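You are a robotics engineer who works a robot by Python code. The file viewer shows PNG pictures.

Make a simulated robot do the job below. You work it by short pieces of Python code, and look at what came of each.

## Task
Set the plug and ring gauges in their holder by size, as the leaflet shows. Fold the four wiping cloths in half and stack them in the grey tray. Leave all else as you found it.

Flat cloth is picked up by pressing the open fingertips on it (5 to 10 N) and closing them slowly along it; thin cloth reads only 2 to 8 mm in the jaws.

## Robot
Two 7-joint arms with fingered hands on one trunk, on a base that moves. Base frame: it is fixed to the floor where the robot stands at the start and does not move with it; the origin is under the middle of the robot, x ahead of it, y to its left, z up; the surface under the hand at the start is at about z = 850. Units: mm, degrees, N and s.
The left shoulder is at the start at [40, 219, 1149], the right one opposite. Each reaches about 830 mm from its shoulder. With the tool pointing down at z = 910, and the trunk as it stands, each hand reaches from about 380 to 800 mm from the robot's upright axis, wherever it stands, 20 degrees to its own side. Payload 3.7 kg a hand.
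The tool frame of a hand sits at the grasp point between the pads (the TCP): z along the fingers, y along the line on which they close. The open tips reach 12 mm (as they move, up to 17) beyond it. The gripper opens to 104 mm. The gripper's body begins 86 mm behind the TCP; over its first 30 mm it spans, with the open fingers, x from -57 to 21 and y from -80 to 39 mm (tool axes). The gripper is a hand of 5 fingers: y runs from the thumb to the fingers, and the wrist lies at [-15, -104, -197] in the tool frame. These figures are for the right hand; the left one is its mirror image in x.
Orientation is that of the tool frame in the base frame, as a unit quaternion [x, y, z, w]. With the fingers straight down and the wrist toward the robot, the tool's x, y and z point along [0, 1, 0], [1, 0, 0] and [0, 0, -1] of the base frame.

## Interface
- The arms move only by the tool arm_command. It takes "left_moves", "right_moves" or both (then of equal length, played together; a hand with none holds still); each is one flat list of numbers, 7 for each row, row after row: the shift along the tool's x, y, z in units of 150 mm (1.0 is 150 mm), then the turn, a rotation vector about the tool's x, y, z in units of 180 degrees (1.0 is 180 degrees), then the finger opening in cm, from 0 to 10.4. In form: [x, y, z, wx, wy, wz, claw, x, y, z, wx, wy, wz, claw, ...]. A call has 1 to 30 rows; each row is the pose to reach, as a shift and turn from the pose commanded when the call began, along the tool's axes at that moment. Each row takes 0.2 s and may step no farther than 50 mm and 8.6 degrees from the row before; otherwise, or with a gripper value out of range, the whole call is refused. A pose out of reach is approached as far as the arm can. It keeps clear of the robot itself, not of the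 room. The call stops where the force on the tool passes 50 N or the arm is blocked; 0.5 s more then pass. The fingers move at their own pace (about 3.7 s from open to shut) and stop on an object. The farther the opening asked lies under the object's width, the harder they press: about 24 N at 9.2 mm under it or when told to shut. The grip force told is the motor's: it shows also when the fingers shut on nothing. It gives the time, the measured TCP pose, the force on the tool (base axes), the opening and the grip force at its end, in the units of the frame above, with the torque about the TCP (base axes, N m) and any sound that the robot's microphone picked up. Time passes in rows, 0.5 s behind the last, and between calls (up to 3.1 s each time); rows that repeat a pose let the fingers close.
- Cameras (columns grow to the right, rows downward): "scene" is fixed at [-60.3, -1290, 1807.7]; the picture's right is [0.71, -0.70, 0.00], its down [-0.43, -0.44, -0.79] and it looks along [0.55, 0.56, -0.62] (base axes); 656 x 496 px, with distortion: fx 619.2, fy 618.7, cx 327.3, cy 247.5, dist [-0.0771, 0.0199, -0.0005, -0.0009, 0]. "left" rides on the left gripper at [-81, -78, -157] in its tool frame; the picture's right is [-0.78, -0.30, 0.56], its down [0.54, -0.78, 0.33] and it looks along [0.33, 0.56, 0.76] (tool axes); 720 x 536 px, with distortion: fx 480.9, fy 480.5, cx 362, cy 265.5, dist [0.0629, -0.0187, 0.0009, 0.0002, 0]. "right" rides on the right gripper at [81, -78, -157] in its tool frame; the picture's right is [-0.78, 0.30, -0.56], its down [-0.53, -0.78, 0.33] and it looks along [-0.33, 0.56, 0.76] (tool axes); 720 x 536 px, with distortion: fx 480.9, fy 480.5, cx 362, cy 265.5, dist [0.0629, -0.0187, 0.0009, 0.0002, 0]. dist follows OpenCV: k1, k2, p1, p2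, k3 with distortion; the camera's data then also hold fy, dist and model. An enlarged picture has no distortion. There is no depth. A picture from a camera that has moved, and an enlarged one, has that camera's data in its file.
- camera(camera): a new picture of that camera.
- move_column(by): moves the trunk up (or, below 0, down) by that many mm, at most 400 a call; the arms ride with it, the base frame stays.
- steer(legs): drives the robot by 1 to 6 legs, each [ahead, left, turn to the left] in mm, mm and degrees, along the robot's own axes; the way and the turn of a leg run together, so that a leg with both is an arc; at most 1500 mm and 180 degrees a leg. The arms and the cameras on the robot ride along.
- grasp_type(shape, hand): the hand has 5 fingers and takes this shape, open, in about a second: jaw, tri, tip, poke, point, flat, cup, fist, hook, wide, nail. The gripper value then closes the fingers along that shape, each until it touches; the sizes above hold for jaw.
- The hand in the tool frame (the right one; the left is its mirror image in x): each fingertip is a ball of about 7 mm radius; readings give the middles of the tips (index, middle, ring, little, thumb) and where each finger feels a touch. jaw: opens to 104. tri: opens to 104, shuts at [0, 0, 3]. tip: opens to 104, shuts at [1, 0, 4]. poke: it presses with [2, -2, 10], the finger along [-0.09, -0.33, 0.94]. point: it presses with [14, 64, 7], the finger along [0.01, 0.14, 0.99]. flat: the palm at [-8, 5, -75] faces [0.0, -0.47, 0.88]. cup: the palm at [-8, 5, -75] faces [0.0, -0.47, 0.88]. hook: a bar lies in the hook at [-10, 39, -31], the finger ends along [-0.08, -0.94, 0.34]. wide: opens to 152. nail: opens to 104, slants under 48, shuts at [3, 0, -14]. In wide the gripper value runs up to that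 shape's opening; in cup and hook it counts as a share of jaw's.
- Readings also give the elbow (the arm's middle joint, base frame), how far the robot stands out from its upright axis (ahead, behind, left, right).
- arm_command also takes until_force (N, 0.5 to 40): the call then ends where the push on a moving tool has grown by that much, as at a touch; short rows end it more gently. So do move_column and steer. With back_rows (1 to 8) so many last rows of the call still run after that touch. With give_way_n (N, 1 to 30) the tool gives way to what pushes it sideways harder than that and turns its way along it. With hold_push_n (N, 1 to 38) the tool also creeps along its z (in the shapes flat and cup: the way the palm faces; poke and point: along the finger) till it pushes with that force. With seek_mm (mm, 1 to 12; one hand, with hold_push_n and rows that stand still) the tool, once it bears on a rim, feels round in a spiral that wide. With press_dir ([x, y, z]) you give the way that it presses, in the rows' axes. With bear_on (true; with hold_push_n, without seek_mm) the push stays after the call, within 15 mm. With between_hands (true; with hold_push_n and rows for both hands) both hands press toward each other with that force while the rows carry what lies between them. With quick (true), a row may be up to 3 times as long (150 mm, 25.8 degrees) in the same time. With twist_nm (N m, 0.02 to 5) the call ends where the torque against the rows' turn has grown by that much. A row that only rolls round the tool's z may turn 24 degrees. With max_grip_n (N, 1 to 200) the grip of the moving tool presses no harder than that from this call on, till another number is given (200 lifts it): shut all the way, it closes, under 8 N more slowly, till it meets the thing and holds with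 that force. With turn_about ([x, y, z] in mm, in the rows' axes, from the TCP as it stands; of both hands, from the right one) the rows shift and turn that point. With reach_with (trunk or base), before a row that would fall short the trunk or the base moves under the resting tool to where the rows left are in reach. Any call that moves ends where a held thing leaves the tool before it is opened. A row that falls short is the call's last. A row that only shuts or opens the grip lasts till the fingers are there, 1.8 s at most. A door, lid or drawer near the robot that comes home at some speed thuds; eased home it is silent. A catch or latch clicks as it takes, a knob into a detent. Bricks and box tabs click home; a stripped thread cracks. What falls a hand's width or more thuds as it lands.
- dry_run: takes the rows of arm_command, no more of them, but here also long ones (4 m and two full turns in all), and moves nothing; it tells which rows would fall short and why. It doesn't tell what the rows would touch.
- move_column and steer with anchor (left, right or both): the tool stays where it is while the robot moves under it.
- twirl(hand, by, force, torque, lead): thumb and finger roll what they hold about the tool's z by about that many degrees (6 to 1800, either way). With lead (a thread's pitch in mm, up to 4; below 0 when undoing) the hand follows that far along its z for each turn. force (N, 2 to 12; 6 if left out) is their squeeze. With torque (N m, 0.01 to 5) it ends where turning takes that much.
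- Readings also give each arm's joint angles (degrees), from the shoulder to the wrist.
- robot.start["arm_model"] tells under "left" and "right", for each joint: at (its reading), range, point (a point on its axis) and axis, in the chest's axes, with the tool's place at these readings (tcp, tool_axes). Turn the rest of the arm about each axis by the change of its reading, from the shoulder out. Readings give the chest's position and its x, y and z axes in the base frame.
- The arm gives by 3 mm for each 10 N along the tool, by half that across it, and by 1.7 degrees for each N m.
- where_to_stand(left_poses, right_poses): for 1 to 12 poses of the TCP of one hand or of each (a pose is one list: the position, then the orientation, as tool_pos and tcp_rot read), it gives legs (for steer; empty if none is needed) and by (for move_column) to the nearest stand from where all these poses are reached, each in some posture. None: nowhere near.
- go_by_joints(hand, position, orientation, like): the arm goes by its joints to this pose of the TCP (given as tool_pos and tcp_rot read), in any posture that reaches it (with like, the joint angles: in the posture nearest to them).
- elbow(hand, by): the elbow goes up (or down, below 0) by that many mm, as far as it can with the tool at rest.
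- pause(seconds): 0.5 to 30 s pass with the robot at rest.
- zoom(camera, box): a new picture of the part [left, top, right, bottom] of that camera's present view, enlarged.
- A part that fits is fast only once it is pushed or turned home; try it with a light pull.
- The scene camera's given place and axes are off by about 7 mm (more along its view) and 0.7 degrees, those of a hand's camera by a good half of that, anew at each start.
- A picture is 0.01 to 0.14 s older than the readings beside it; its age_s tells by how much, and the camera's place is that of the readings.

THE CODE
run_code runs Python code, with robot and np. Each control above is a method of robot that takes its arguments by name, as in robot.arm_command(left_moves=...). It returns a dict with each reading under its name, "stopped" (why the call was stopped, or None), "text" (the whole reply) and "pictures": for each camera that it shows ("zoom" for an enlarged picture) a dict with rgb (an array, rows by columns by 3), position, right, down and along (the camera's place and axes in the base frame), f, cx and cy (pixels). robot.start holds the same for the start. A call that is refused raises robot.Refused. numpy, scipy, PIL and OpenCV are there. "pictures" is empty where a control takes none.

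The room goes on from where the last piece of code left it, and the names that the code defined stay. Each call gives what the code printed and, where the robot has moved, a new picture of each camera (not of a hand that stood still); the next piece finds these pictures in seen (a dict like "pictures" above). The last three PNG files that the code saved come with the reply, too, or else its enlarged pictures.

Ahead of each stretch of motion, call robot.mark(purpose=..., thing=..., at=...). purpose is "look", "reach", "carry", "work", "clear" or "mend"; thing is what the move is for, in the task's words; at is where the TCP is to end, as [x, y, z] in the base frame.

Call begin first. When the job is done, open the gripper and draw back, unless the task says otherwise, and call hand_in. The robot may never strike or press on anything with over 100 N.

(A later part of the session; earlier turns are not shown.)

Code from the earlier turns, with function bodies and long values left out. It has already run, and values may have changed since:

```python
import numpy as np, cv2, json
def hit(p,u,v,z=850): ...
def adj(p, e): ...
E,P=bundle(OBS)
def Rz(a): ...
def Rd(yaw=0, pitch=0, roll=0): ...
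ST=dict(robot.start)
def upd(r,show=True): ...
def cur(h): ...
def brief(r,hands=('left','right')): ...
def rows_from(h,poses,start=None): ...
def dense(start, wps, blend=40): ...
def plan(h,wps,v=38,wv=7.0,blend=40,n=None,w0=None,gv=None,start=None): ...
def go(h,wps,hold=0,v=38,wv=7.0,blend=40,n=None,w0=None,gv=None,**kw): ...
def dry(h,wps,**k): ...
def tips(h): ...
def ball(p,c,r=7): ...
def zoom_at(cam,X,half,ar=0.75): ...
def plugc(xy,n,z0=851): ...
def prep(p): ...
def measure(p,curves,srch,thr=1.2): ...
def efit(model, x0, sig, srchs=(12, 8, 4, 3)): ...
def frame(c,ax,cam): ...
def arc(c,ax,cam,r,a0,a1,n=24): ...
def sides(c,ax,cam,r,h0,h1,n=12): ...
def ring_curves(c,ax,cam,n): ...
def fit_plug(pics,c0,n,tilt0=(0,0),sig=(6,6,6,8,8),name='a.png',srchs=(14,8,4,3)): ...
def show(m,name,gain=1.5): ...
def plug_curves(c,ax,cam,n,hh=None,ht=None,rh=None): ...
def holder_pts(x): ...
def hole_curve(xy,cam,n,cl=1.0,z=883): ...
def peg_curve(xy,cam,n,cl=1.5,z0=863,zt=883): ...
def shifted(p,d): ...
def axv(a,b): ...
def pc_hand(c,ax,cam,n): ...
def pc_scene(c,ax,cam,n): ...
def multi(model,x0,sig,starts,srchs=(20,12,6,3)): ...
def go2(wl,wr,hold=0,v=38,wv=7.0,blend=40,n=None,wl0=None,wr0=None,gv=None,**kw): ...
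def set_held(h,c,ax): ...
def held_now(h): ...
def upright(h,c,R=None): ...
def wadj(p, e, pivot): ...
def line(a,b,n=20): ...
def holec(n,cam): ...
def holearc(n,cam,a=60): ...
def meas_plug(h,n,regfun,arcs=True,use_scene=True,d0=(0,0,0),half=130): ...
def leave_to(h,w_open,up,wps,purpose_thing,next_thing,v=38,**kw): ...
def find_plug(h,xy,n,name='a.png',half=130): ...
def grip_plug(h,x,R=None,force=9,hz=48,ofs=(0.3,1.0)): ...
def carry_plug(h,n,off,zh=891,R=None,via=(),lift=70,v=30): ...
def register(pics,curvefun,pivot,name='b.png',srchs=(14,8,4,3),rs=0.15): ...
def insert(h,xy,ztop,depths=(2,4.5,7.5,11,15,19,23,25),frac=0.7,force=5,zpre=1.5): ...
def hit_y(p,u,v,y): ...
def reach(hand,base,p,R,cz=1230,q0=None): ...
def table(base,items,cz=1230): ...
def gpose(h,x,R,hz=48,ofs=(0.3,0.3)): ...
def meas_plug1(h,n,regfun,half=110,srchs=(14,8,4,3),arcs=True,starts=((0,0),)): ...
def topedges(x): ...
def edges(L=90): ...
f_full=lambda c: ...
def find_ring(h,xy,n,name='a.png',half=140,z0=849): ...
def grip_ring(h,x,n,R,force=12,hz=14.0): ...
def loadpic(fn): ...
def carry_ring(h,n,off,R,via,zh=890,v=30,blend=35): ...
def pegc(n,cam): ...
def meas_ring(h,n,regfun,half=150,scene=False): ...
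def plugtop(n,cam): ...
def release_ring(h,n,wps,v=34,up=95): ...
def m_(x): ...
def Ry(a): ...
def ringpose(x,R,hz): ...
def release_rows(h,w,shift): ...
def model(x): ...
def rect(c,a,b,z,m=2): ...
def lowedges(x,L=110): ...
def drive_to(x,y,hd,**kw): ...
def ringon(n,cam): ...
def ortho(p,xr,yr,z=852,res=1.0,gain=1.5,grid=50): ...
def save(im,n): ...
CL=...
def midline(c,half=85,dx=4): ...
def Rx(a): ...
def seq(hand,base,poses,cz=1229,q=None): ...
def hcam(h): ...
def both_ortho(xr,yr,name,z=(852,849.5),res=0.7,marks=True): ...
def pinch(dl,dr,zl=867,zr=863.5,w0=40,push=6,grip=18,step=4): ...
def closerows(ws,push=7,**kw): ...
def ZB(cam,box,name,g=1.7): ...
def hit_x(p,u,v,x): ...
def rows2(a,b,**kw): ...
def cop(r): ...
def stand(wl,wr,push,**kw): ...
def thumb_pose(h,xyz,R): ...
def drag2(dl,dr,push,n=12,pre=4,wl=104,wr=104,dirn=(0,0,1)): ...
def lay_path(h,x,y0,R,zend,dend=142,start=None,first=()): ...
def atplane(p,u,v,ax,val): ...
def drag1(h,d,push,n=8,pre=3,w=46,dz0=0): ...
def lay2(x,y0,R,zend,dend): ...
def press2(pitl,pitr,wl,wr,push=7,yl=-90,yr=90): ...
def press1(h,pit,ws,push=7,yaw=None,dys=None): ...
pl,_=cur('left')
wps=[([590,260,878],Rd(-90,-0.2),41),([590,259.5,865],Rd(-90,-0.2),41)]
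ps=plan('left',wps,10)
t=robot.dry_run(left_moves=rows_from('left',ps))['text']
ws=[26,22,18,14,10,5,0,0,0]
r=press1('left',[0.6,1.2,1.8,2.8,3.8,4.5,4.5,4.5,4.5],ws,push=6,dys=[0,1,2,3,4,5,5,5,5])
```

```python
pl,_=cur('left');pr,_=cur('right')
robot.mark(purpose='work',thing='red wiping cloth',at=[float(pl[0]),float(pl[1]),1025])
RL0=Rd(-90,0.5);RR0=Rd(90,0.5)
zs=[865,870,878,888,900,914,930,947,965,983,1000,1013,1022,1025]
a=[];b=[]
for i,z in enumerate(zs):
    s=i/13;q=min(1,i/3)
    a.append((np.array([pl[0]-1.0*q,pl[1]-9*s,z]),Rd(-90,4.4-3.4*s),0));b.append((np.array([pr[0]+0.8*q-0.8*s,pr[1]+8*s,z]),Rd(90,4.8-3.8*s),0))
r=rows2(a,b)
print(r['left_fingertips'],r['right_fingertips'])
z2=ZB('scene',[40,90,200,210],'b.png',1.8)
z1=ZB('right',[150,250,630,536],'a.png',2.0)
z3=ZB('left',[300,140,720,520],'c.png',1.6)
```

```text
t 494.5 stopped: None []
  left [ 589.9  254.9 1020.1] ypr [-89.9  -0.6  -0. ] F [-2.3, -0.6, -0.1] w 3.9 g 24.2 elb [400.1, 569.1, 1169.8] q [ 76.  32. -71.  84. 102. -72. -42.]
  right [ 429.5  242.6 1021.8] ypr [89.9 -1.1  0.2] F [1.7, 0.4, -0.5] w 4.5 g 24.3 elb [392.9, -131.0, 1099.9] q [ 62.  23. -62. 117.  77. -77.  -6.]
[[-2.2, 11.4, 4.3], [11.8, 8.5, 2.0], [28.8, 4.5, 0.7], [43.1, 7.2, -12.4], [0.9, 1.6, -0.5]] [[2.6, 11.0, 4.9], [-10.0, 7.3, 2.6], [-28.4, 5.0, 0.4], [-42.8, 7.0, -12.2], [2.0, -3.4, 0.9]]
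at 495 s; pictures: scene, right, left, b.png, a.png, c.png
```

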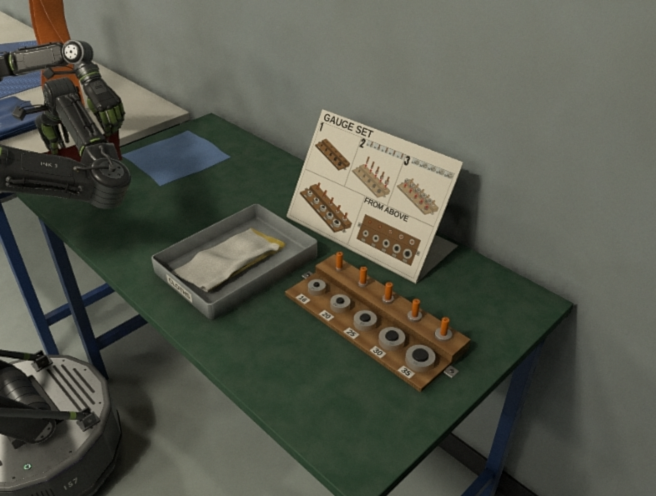

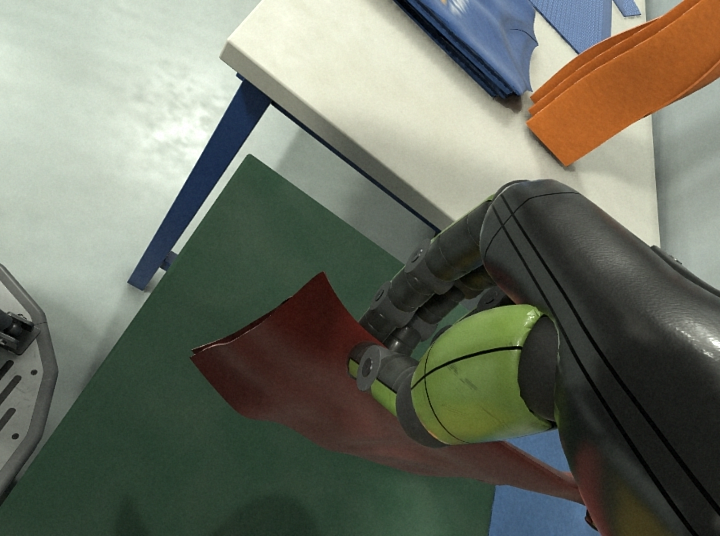

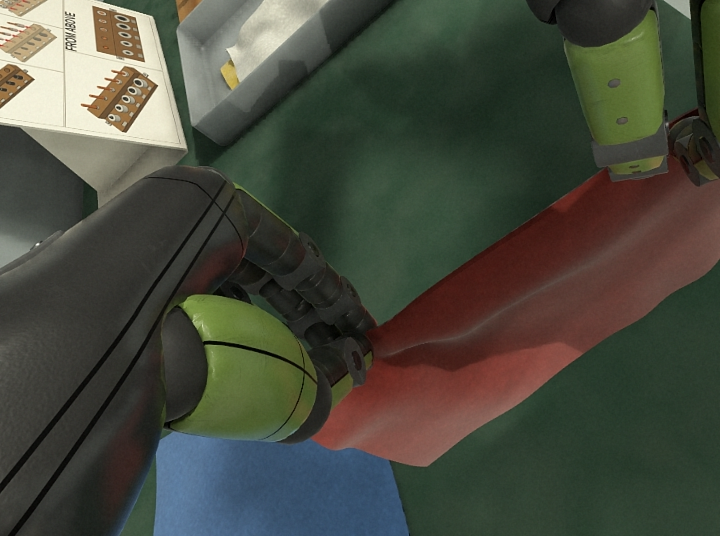

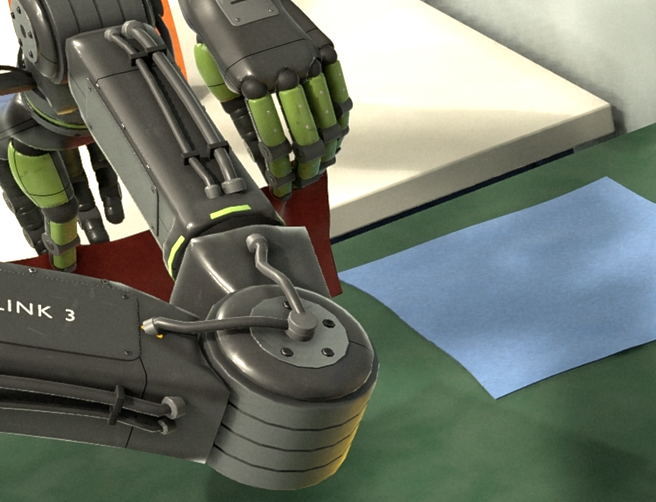

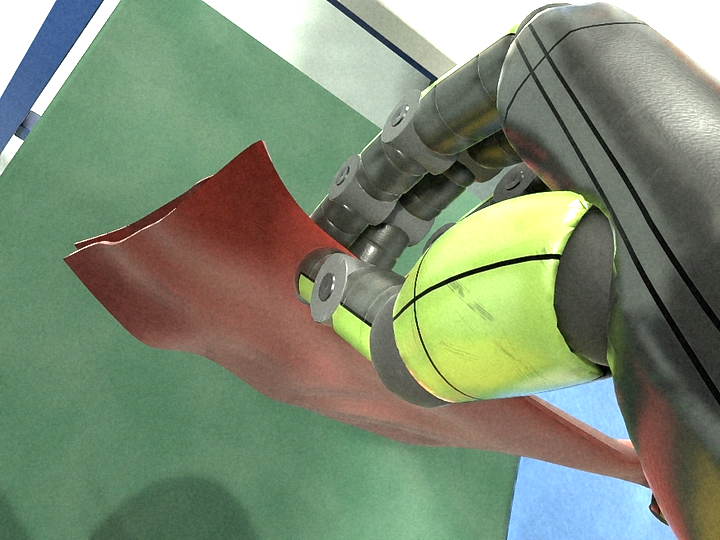

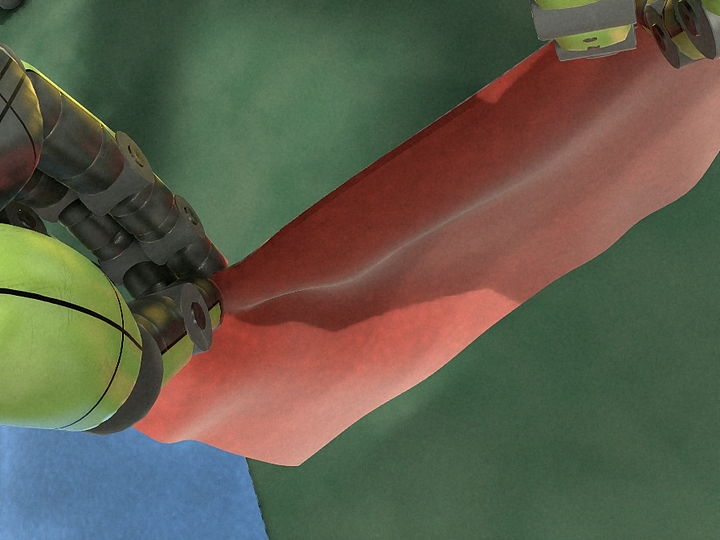

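```python
print('scene far top',atplane(z2,328,170,1,245).round(0),'corner',[atplane(z2,340,293,1,y).round(0) for y in (235,245,260)])
print('left cam +y far corner',[hit(z3,298,465,z).round(0) for z in (880,900,920)])
robot.mark(purpose='carry',thing='red wiping cloth',at=[680,-125,1020])
pl,Rl=cur('left');pr,Rr=cur('right')
r=rows2([(pl+[-1,0,0],Rl,0),(pl+[-2,0,0],Rl,0)],[(pr+[0.7,0,0],Rr,0),(pr+[1.4,0,0],Rr,0)])
r=drive_to(173,-180,0)
print(r['left_fingertips'],r['right_fingertips'])
z2=ZB('scene',[130,110,290,230],'b.png',1.8)
```

```text
scene far top [ 625.  245. 1015.] corner [array([608., 235., 927.]), array([613., 245., 921.]), array([619., 260., 913.])]
left cam +y far corner [array([640., 273., 880.]), array([631., 277., 900.]), array([621., 281., 920.])]
t 496.5 stopped: None []
  left [ 587.6  253.7 1020.9] ypr [-89.9  -0.7  -0. ] F [-0.2, -0.8, 0.0] w 3.9 g 24.1 elb [398.7, 570.1, 1170.0] q [ 76.  32. -71.  85. 101. -71. -42.]
  right [ 430.5  242.  1021.6] ypr [89.9 -0.9  0. ] F [0.1, 0.0, 0.4] w 3.6 g 24.3 elb [393.9, -130.0, 1101.0] q [ 62.  23. -62. 117.  77. -77.  -6.]
t 499.2 stopped: None []
  left [ 682.3 -121.5 1020.7] ypr [-89.3  -0.7  -0. ] F [-0.4, 0.0, 0.1] w 3.9 g 24.1 elb [491.1, 191.1, 1170.1] q [ 76.  32. -71.  85. 101. -71. -41.]
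  right [ 525.5 -135.6 1021.6] ypr [90.5 -0.8 -0.1] F [0.2, 0.6, 0.1] w 3.6 g 24.0 elb [493.0, -509.8, 1100.9] q [ 63.  23. -62. 117.  77. -77.  -6.]
base [183.7, -186.0, 0.5] [184.7, -180.9, 1229.3]
[[-2.2, 11.4, 4.3], [11.8, 8.5, 2.0], [28.8, 4.5, 0.7], [43.1, 7.2, -12.4], [0.9, 1.6, -0.5]] [[2.0, 10.9, 3.9], [-11.9, 6.8, 3.0], [-27.1, 4.1, 1.0], [-42.8, 7.0, -12.2], [2.6, -1.5, 1.3]]
at 499 s; pictures: scene, right, left, b.png
```

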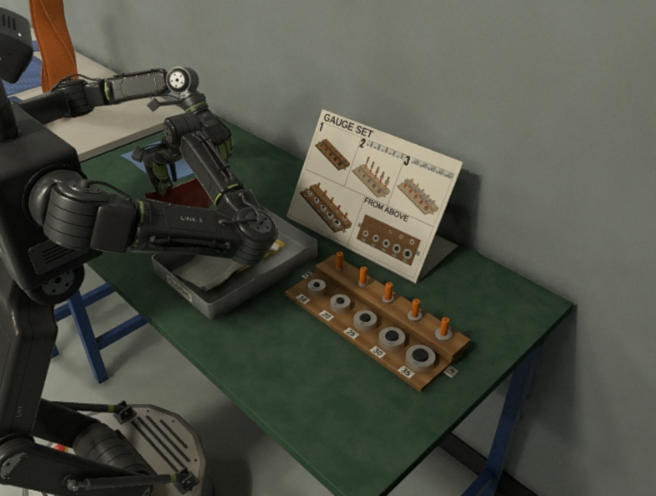

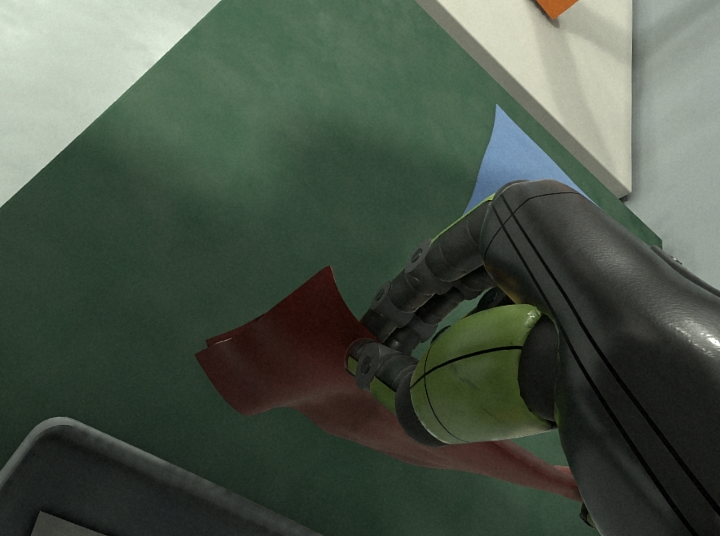

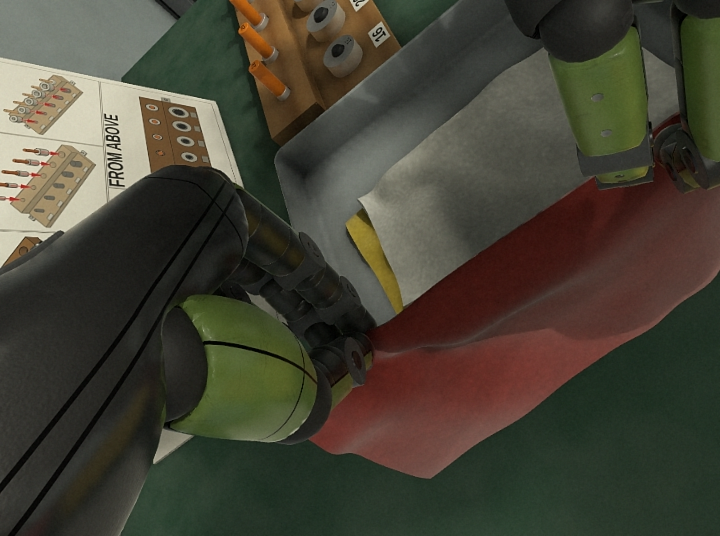

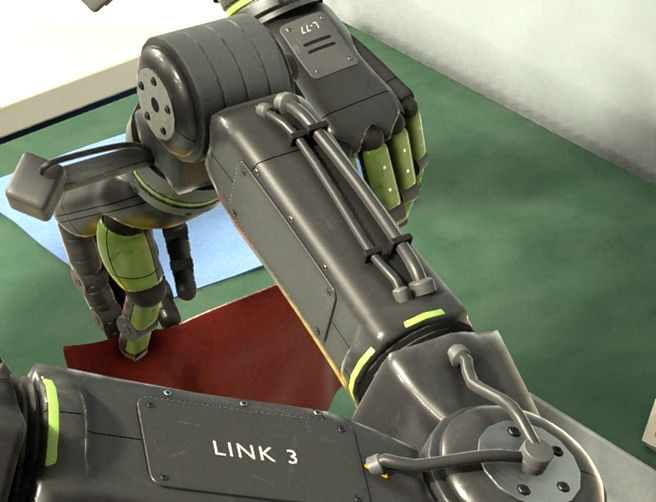

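```python
robot.mark(purpose='carry',thing='red wiping cloth',at=[680,-320,886])
def lay2(x,y0,R,zend,dend):
    pts=[(-42,998),(0,983),(50,963+(zend-872)*.3),(95,938+(zend-872)*.6),(dend-14,903+(zend-872)),(dend,zend)]
    return [([x,y0-d,z],R,0) for d,z in pts]
wl=lay2(679.5,-179,RL0,886,141);wr=lay2(521.5,-191,RR0,885,142)
N=max(len(plan('left',wl,16,7,25)),len(plan('right',wr,16,7,25)))
a=plan('left',wl,16,7,25,N);b=plan('right',wr,16,7,25,N)
t=robot.dry_run(left_moves=rows_from('left',a),right_moves=rows_from('right',b))['text'];print(N,t)
if t.startswith('every row'):
    r=rows2(a,b)
    both_ortho((420,790),(-450,-150),'o.png',z=(868,865.5))
    z1=ZB('right',[200,100,560,440],'a.png',1.9)
```

```text
18 every row is in reach
left fingertips at the last pose, as now bent (base frame): [[678.0, -333.0, 882.0], [692.0, -329.0, 884.0], [708.0, -326.0, 885.0], [723.0, -328.0, 898.0], [681.0, -323.0, 886.0]]
right fingertips at the last pose, as now bent (base frame): [[520.0, -323.0, 881.0], [533.0, -327.0, 882.0], [550.0, -330.0, 885.0], [565.0, -328.0, 897.0], [519.0, -336.0, 885.0]]
t 504.0 stopped: None []
  left [ 680.6 -321.1  885.9] ypr [-89.9  -0.3  -0.1] F [-0.9, -0.4, -0.2] w 3.9 g 23.2 elb [512.9, 17.0, 1109.1] q [ 67.  -0. -78.  57.  88. -57. -42.]
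  right [ 522.6 -334.2  884.6] ypr [90.3 -0.8  0.1] F [1.0, 0.1, 0.0] w 3.6 g 24.0 elb [345.0, -663.0, 1095.0] q [ 38.  58. -58. 118.  87. -60. -44.]
left tcp in its camera world [ 677.9 -321.1  884.7]
right tcp in its camera world [ 522.3 -330.4  883.7]
at 504 s; pictures: scene, right, left, o.png, a.png
```

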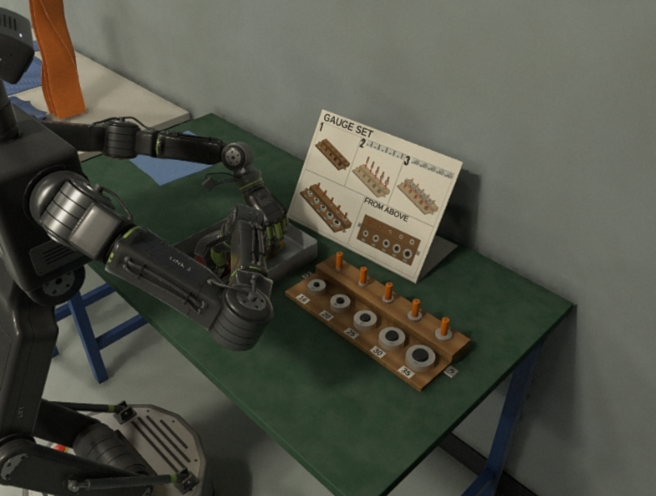

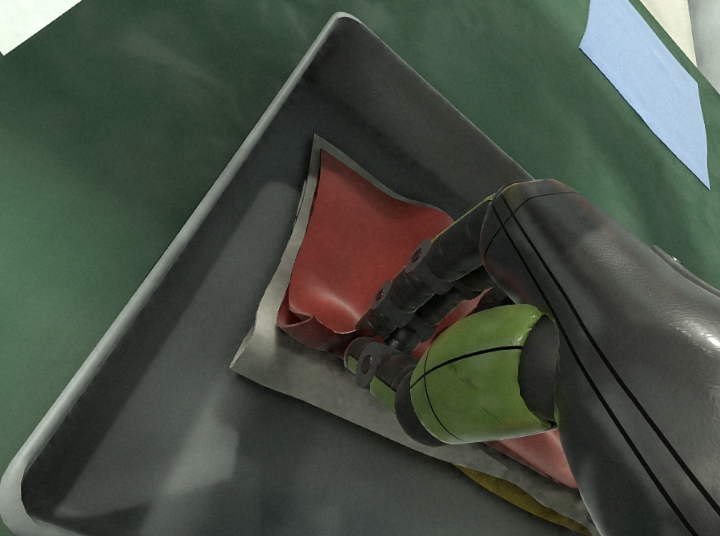

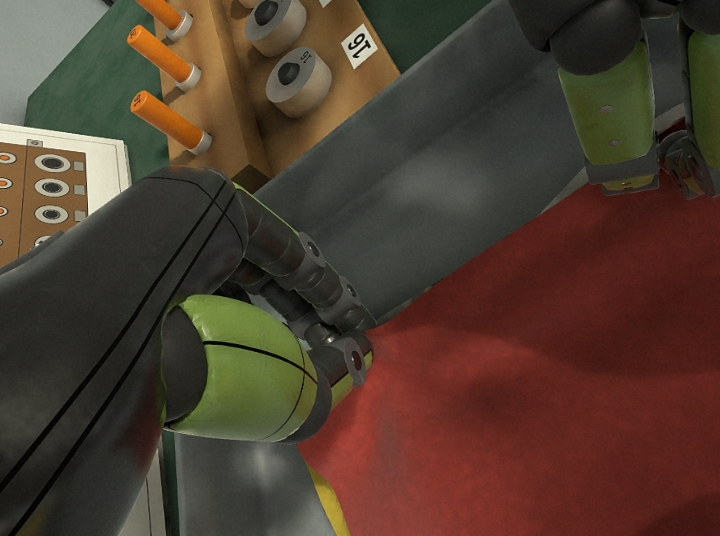

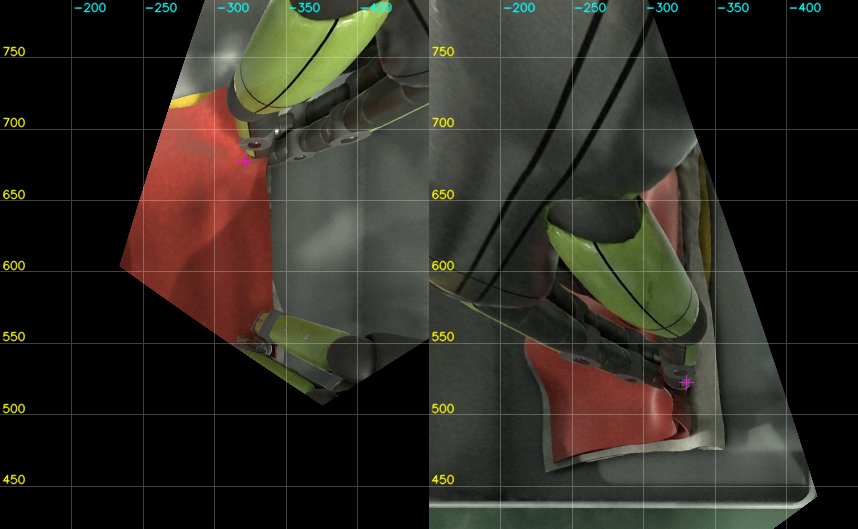

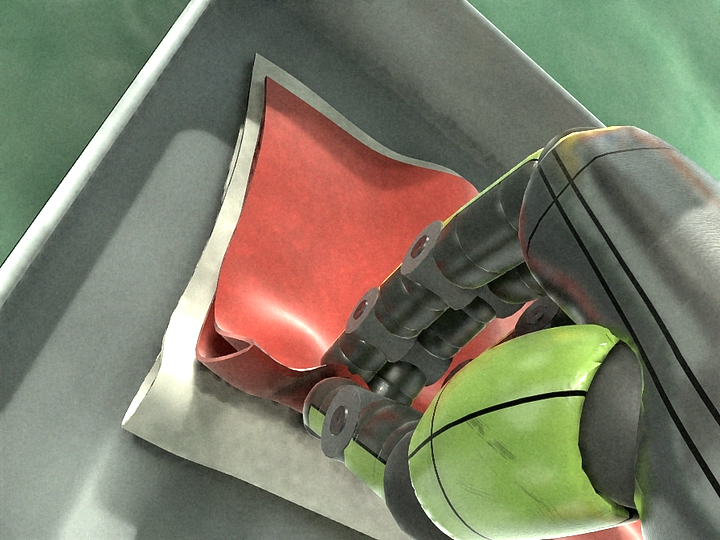

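```python
robot.mark(purpose='clear',thing='red wiping cloth',at=[680,-350,972])
pl,Rl=cur('left');pr,Rr=cur('right')
prof=[(0,0,12,0),(0,-1,24,0.2),(1,-2,34,.6),(6,-2,36,1),(14,-2,36,1),(22,-2,36,1),(30,-1,36,1),(37,2,36,1),(40,16,38,1),(40,42,46,1),(37,68,54,1),(32,88,60,1)]
a=[(pl+np.array([4*q,-d*0.85,z]),RL0,w) for d,z,w,q in prof];b=[(pr+np.array([-10*q,-d,z]),RR0,w) for d,z,w,q in prof]
r=rows2(a,b)
both_ortho((420,790),(-450,-150),'o.png',z=(868,865.5))
z1=ZB('right',[180,140,580,440],'a.png',1.7)
```

```text
t 507.1 stopped: None []
  left [ 684.1 -347.8  974. ] ypr [-89.9  -0.6   0.1] F [-0.3, -0.1, -0.5] w 59.4 g 0.1 elb [532.1, 4.0, 1177.2] q [ 80.  -2. -84.  58.  99. -58. -36.]
  right [ 511.5 -365.7  972.8] ypr [89.8 -0.2 -0.1] F [0.2, 0.0, 0.1] w 59.9 g 0.0 elb [330.0, -689.1, 1142.1] q [ 45.  67. -50. 126.  98. -68. -40.]
left tcp in its camera world [ 681.4 -347.8  972.8]
right tcp in its camera world [ 511.2 -361.9  971.8]
at 507 s; pictures: scene, right, left, o.png, a.png
```

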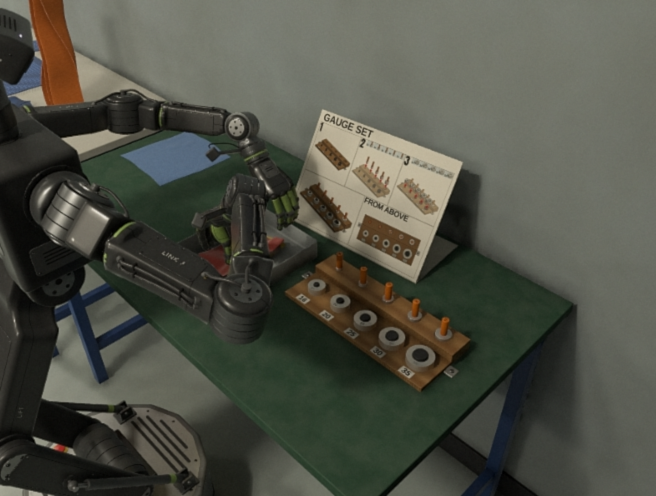

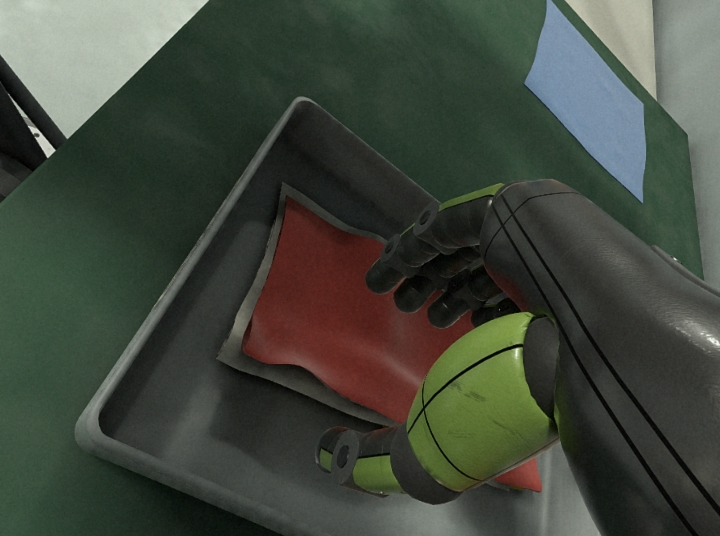

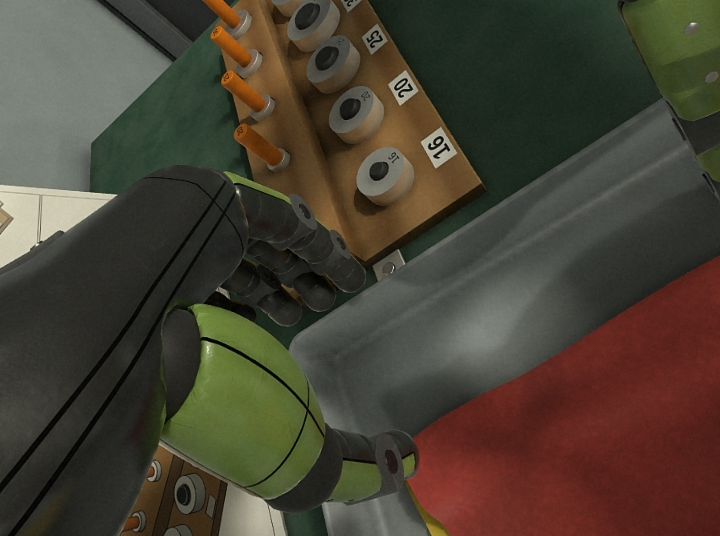

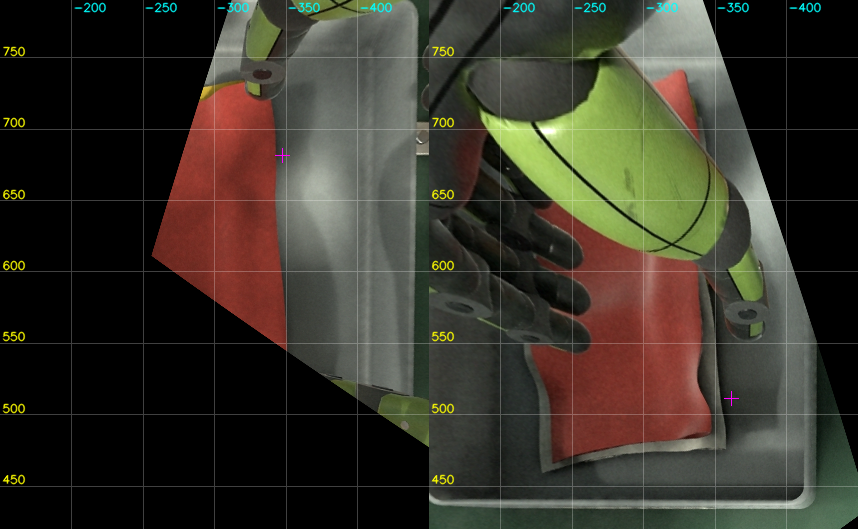

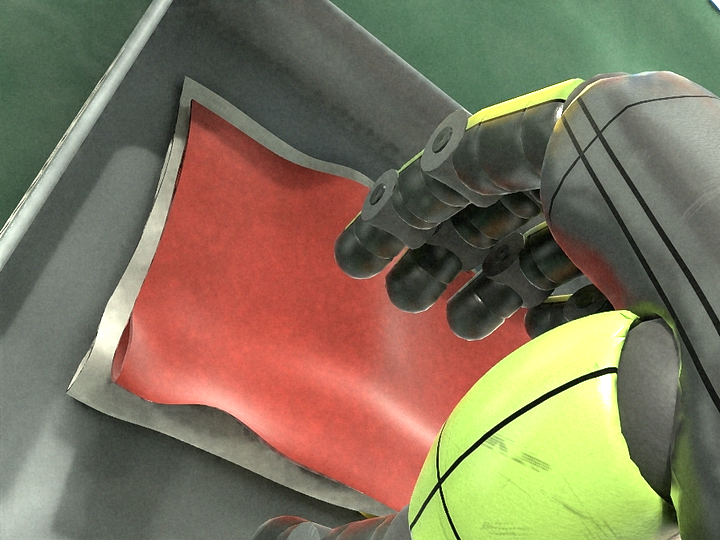

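```python
f,n,a_=midline(CL['blue']);print(f,n,a_)
PL=np.array([881,256+7.]);PR=np.array([716,267-2.5-10])
RL=Rd(-90-2.5,0);RR=Rd(90-2.5,0)
qL=np.array([65,28,-57,45,95,-74,-72.]);qR=np.array([56,1,-62,69,76,-73,-48.])
for base,cz in [((240,90,-12),1229),((245,90,-5),1229),((245,90,0),1229),((250,80,5),1229),((245,90,-5),1170),((245,90,0),1170),((235,100,-5),1229),((260,70,-3),1229),((260,70,-3),1170)]:
    print(base,cz,'leg',np.hypot(380-base[0],380-base[1]).round(0))
    seq('left',base,[('low',[*PL,863],RL),('up',[*PL,1025],RL)],cz,q=qL)
    seq('right',base,[('low',[*PR,863],RR),('up',[*PR,1025],RR)],cz,q=qR)
```

```text
[885.4 260.1] [715.6 267.5] -2.509364739851702
(240, 90, -12) 1229 leg 322.0
   left low err 0.0 [ 65.  29. -55.  28.  98. -80. -92.] [ 613.  383. 1118.]
   left up err 0.0 [ 76.  37. -54.  46.  99. -92. -74.] [ 616.  422. 1176.]
   right low err 2.3 [ 68. -20. -89.  41.  97. -52. -49.] [ 527.  -62. 1120.]
   right up err 0.0 [ 85. -17. -83.  53. 101. -62. -35.] [ 550.  -85. 1206.]
(245, 90, -5) 1229 leg 320.0
   left low err 6.2 [  72.   13.  -57.    8.   96.  -80. -102.] [ 611.  338. 1142.]
   left up err 0.0 [ 81.  24. -56.  32.  97. -93. -80.] [ 610.  394. 1192.]
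   right low err 0.0 [ 56. -11. -65.  54.  68. -63. -41.] [ 533.  -71. 1064.]
   right up err 0.0 [ 70. -11. -59.  65.  73. -77. -28.] [ 567.  -80. 1133.]
(245, 90, 0) 1229 leg 320.0
   left low err 18.3 [  72.    8.  -59.    8.   96.  -78. -102.] [ 592.  339. 1144.]
   left up err 3.0 [ 87.   8. -59.   8.  96. -93. -93.] [ 604.  340. 1226.]
   right low err 0.0 [ 54.  -5. -64.  61.  66. -63. -36.] [ 548.  -84. 1054.]
   right up err 0.0 [ 68.  -4. -58.  71.  72. -78. -24.] [ 584.  -88. 1124.]
(250, 80, 5) 1229 leg 327.0
   left low err 28.1 [  73.    4.  -60.    8.   97.  -76. -103.] [ 578.  334. 1145.]
   left up err 13.1 [ 88.   4. -60.   8.  97. -91. -93.] [ 589.  336. 1226.]
   right low err 0.0 [ 53.   1. -62.  67.  64. -63. -31.] [ 567.  -96. 1045.]
   right up err 0.0 [ 67.   1. -56.  77.  70. -79. -19.] [ 605.  -95. 1115.]
(245, 90, -5) 1170 leg 320.0
   left low err 0.0 [ 74.  19. -57.  21.  96. -85. -92.] [ 609.  369. 1095.]
   left up err 0.0 [ 87.  23. -56.  30.  97. -97. -78.] [ 614.  389. 1165.]
   right low err 0.0 [ 60. -10. -63.  60.  69. -68. -35.] [ 547.  -80. 1026.]
   right up err 0.0 [ 76. -12. -56.  64.  75. -82. -25.] [ 575.  -74. 1108.]
(245, 90, 0) 1170 leg 320.0
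   left low err 9.5 [ 78.   8. -58.   8.  95. -84. -99.] [ 599.  340. 1114.]
   left up err 4.5 [ 93.   8. -58.   8.  96. -97. -89.] [ 603.  340. 1197.]
   right low err 0.0 [ 59.  -4. -62.  67.  67. -69. -31.] [ 562.  -90. 1016.]
   right up err 0.0 [ 74.  -5. -55.  71.  74. -83. -21.] [ 593.  -81. 1098.]
(235, 100, -5) 1229 leg 315.0
   left low err 12.0 [  72.   12.  -56.    8.   96.  -79. -102.] [ 601.  342. 1143.]
   left up err 0.0 [ 83.  19. -57.  22.  96. -93. -85.] [ 608.  377. 1205.]
   right low err 0.0 [ 56. -11. -64.  52.  70. -63. -44.] [ 526.  -65. 1067.]
   right up err 0.0 [ 70. -10. -59.  64.  74. -77. -30.] [ 559.  -75. 1136.]
(260, 70, -3) 1229 leg 332.0
   left low err 2.8 [  72.   13.  -57.    8.   96.  -82. -104.] [ 617.  330. 1141.]
   left up err 0.0 [ 79.  25. -56.  36.  97. -93. -79.] [ 611.  395. 1186.]
   right low err 0.0 [ 55. -11. -66.  57.  65. -62. -36.] [ 551.  -86. 1058.]
   right up err 0.0 [ 69. -10. -59.  68.  70. -77. -23.] [ 586.  -90. 1128.]
(260, 70, -3) 1170 leg 332.0
   left low err 0.0 [ 72.  22. -57.  28.  97. -86. -90.] [ 608.  375. 1088.]
   left up err 0.0 [ 86.  25. -56.  35.  98. -98. -77.] [ 615.  391. 1159.]
   right low err 0.0 [ 59. -10. -64.  64.  66. -68. -30.] [ 565.  -92. 1020.]
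   right up err 0.0 [ 75. -12. -56.  67.  73. -82. -21.] [ 594.  -84. 1102.]
at 507 s; pictures: none, as the robot has not moved
```

```python
for base,cz in [((248,85,-9),1229),((248,85,-9),1170),((252,80,-8),1160),((252,80,-10),1160)]:
    print(base,cz,'leg',np.hypot(380-base[0],380-base[1]).round(0))
    seq('left',base,[('low',[*PL,863],RL),('side',[885,160,863],RL),('up',[*PL,1025],RL)],cz,q=qL)
    seq('right',base,[('low',[*PR,863],RR),('+15',[716,272,863],RR),('up',[*PR,1025],RR)],cz,q=qR)
print(ST['stands out'],ST['trunk travel left (down, up)'])
```

```text
(248, 85, -9) 1229 leg 323.0
   left low err 0.0 [ 66.  25. -56.  25.  97. -81. -94.] [ 613.  374. 1121.]
   left side err 0.0 [ 68.  15. -58.  24.  95. -75. -87.] [ 623.  318. 1121.]
   left up err 0.0 [ 77.  34. -55.  44.  98. -92. -75.] [ 615.  417. 1178.]
   right low err 0.0 [ 57. -18. -66.  47.  69. -62. -45.] [ 523.  -62. 1074.]
   right +15 err 0.1 [ 63. -20. -78.  42.  83. -55. -45.] [ 534.  -51. 1100.]
   right up err 0.0 [ 78. -13. -72.  59.  87. -68. -29.] [ 565.  -91. 1172.]
(248, 85, -9) 1170 leg 323.0
   left low err 0.0 [ 68.  31. -56.  38.  98. -84. -84.] [ 610.  403. 1077.]
   left side err 0.0 [ 70.  21. -58.  37.  95. -79. -76.] [ 624.  348. 1076.]
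   left up err 0.0 [ 83.  33. -55.  43.  99. -97. -72.] [ 620.  413. 1149.]
   right low err 0.0 [ 61. -16. -65.  54.  70. -68. -38.] [ 536.  -72. 1034.]
   right +15 err 0.0 [ 62. -20. -65.  50.  70. -67. -39.] [ 534.  -54. 1041.]
   right up err 0.0 [ 77. -18. -56.  58.  76. -81. -29.] [ 562.  -69. 1116.]
(252, 80, -8) 1160 leg 326.0
   left low err 0.0 [ 69.  31. -56.  39.  98. -85. -84.] [ 610.  403. 1071.]
   left side err 0.0 [ 70.  21. -58.  38.  95. -80. -75.] [ 624.  350. 1069.]
   left up err 0.0 [ 84.  32. -55.  42.  99. -98. -72.] [ 621.  409. 1145.]
   right low err 0.0 [ 62. -15. -64.  57.  69. -69. -36.] [ 544.  -78. 1025.]
   right +15 err 0.0 [ 62. -19. -64.  53.  69. -68. -36.] [ 543.  -60. 1032.]
   right up err 0.0 [ 78. -17. -56.  60.  76. -82. -27.] [ 570.  -72. 1110.]
(252, 80, -10) 1160 leg 326.0
   left low err 0.0 [ 67.  35. -55.  43.  98. -84. -82.] [ 611.  413. 1067.]
   left side err 0.0 [ 69.  25. -58.  43.  95. -79. -73.] [ 627.  360. 1064.]
   left up err 0.0 [ 83.  36. -54.  46.  99. -98. -70.] [ 623.  417. 1140.]
   right low err 0.0 [ 62. -18. -65.  54.  70. -68. -37.] [ 538.  -73. 1030.]
   right +15 err 0.0 [ 66. -20. -72.  50.  78. -63. -37.] [ 544.  -63. 1050.]
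   right up err 0.0 [ 82. -18. -63.  57.  84. -77. -28.] [ 567.  -79. 1131.]
[560.0, 290.0, 270.0, 580.0] [-467.0, 4.0]
at 507 s; pictures: none, as the robot has not moved
```

```python
zs=ZB('scene',[0,130,240,430],'b.png',2.2)
sc=adj(robot.camera(camera='scene')['pictures']['scene'],E['s'])
for uv in [(55,290),(78,275),(60,305),(50,330),(35,400)]:
    print(uv,[atplane(sc,*uv,1,y).round(0).tolist() for y in (-186-100,-186-60)])
```

```text
(55, 290) [[182.0, -286.0, 1018.0], [192.0, -246.0, 987.0]]
(78, 275) [[234.0, -286.0, 1026.0], [245.0, -246.0, 995.0]]
(60, 305) [[181.0, -286.0, 979.0], [191.0, -246.0, 946.0]]
(50, 330) [[146.0, -286.0, 933.0], [155.0, -246.0, 899.0]]
(35, 400) [[66.0, -286.0, 782.0], [71.0, -246.0, 741.0]]
at 507 s; pictures: b.png
```

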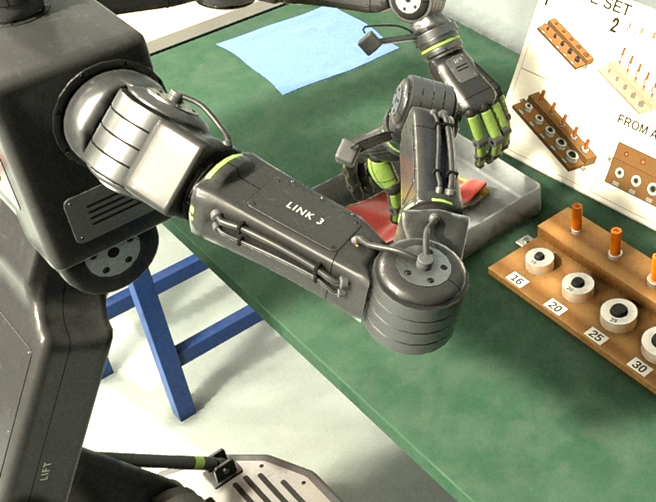

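```python
robot.mark(purpose='reach',thing='blue wiping cloth',at=[float(PL[0]),float(PL[1]),897])
r=drive_to(248,78,-8.5)
zL=hcam('left');zR=hcam('right')
wl=[([830,120,968],RL,48),([*PL,962],RL,44)];wr=[([665,120,968],RR,48),([*PR,962],RR,42)]
N=max(len(plan('left',wl,40,7,80)),len(plan('right',wr,40,7,80)))
a=plan('left',wl,40,7,80,N,60);b=plan('right',wr,40,7,80,N,60)
t=robot.dry_run(left_moves=rows_from('left',a),right_moves=rows_from('right',b))['text'];print(N,t)
save(ortho(zL,(420,790),(-450,-150),870,0.7,gain=1.4),'a.png')
if t.startswith('every row'):
    r=rows2(a,b)
    r=brief(robot.move_column(by=-65))
    both_ortho((630,960),(100,420),'o.png')
    z2=ZB('scene',[145,195,325,325],'b.png',1.8)
```

```text
t 509.5 stopped: None []
  left [ 718.8 -156.3  974.2] ypr [-98.5  -0.6   0. ] F [-0.2, 0.3, 0.2] w 59.4 g 0.1 elb [621.0, 213.0, 1176.2] q [ 80.  -2. -84.  58.  99. -58. -36.]
  right [ 545.4 -148.   973.1] ypr [81.1 -0.2  0. ] F [0.4, 0.5, 0.2] w 60.2 g 0.1 elb [317.0, -440.1, 1141.9] q [ 45.  67. -50. 126.  98. -68. -40.]
base [245.6, 82.8, -8.1] [249.2, 79.6, 1229.2]
14 every row is in reach
left fingertips at the last pose, as now bent (base frame): [[873.0, 225.0, 957.0], [890.0, 224.0, 957.0], [907.0, 224.0, 961.0], [921.0, 221.0, 974.0], [882.0, 300.0, 958.0]]
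right fingertips at the last pose, as now bent (base frame): [[711.0, 291.0, 957.0], [728.0, 290.0, 957.0], [745.0, 289.0, 961.0], [760.0, 292.0, 974.0], [714.0, 216.0, 959.0]]
t 513.3 stopped: None []
  left [880.6 261.9 960.8] ypr [-92.5   0.1  -0.2] F [-0.2, -0.2, -0.2] w 44.8 g 0.1 elb [607.0, 410.9, 1176.0] q [ 77.  34. -73.  40. 112. -82. -82.]
  right [715.5 253.4 961.5] ypr [87.7  0.1  0.2] F [0.9, -0.2, -0.3] w 42.0 g 0.1 elb [557.0, -94.9, 1148.0] q [ 74. -13. -78.  57.  87. -62. -32.]
t 514.7 stopped: None []
  left [879.6 262.1 897.5] ypr [-92.5   0.1  -0.1] F [-0.4, 0.1, -0.1] w 44.8 g 0.0 elb [607.0, 412.1, 1114.1] q [ 78.  34. -75.  40. 114. -82. -83.]
  right [714.8 253.4 897.3] ypr [87.7  0.1  0.2] F [0.3, 0.3, -0.1] w 42.0 g 0.0 elb [556.9, -94.9, 1082.9] q [ 74. -13. -78.  57.  87. -62. -32.]
left tcp in its camera world [876.9 262.2 896.3]
right tcp in its camera world [714.6 257.2 896.3]
at 515 s; pictures: scene, right, left, a.png, o.png, b.png
```

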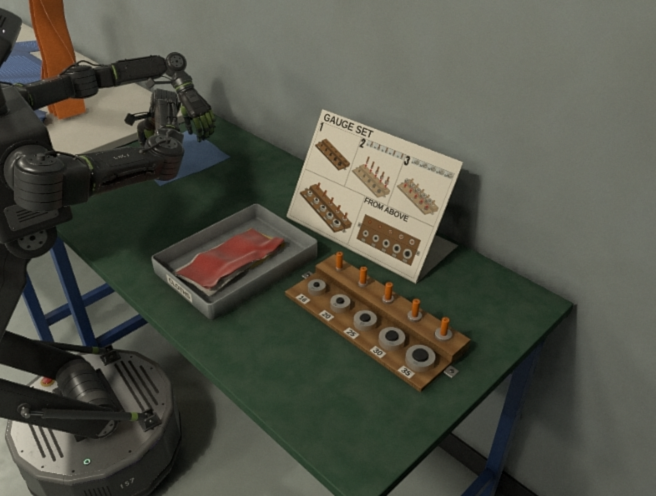

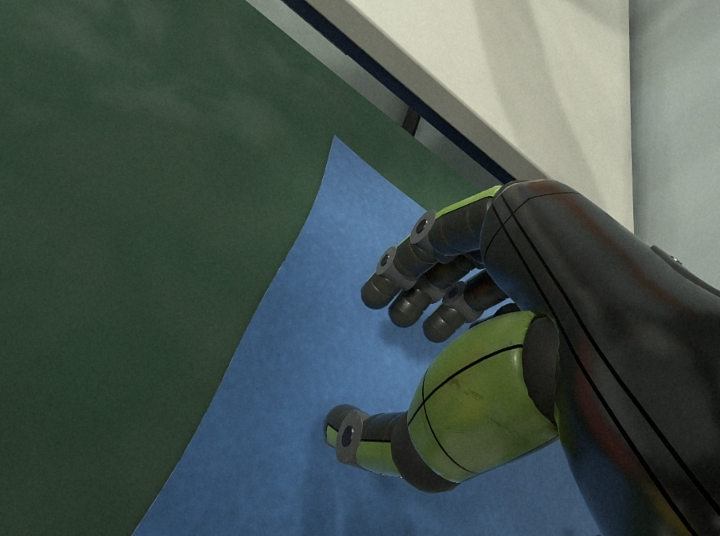

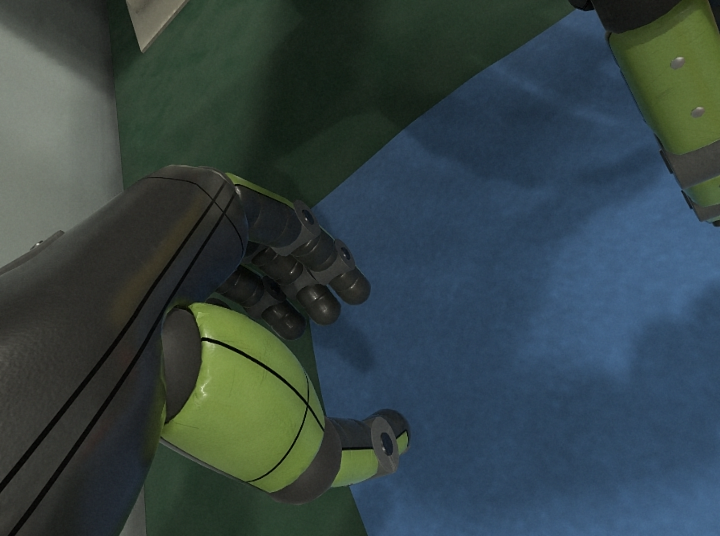

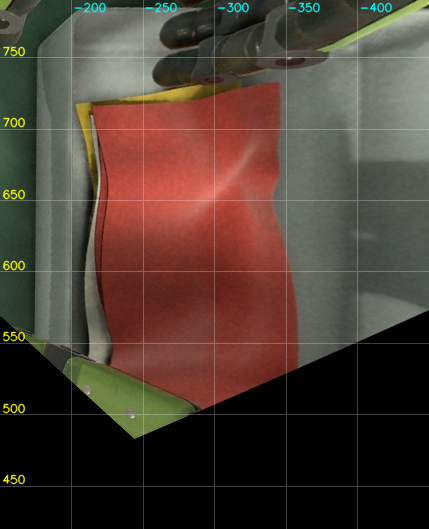

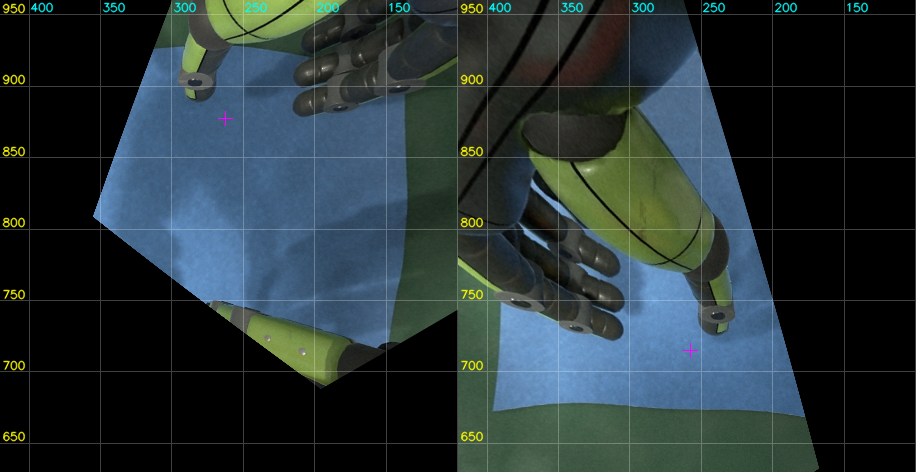

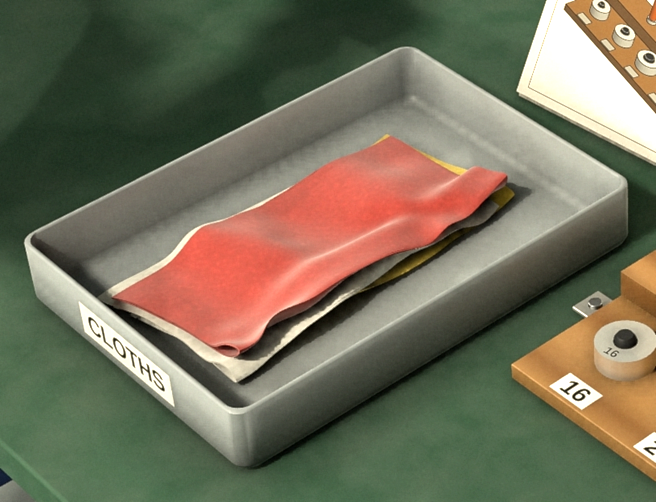

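```python
robot.mark(purpose='reach',thing='blue wiping cloth',at=[715,253.5,863])
YL,YR=-92.5,87.5
r=go2([([880,262,884],Rd(YL,-0.2),44)],[([715,253.5,865],Rd(YR,-0.4),42)],v=14)
M0={h:np.array(ST[h+'_moment']) for h in ('left','right')}
robot.mark(purpose='work',thing='blue wiping cloth',at=[715,253.5,862])
r=press1('right',[-0.4]*5,[42]*5,push=7,yaw=YR)
cop(r)
```

```text
t 515.9 stopped: None []
  left [880.3 261.7 882.9] ypr [-92.5   0.1  -0.2] F [-0.2, -0.1, -0.2] w 44.8 g 0.0 elb [608.0, 408.0, 1107.0] q [ 77.  33. -75.  38. 114. -81. -84.]
  right [715.5 253.8 864.1] ypr [87.2  0.5 -0.1] F [0.1, 0.4, 0.2] w 42.0 g 0.0 elb [558.0, -94.0, 1084.8] q [ 75. -13. -86.  55.  93. -55. -34.]
t 517.4 stopped: None []
  right [715.7 254.3 863.4] ypr [87.4  0.3 -0.2] F [0.4, 0.1, 5.5] w 43.1 g 0.1 elb [556.9, -92.9, 1084.1] q [ 74. -13. -86.  55.  93. -55. -35.]
left Fz -0.2 centre of pressure in tool x,y [-37.  62.] tips [[-5.1, 30.0, 4.1], [11.7, 29.0, 4.8], [-0.2, -29.2, 2.3]]
right Fz 7.0 centre of pressure in tool x,y [ 2. 23.] tips [[6.3, 27.9, 4.1], [-12.0, 28.3, 4.1], [0.4, -29.9, 2.7]]
at 517 s; pictures: scene, right, left
```

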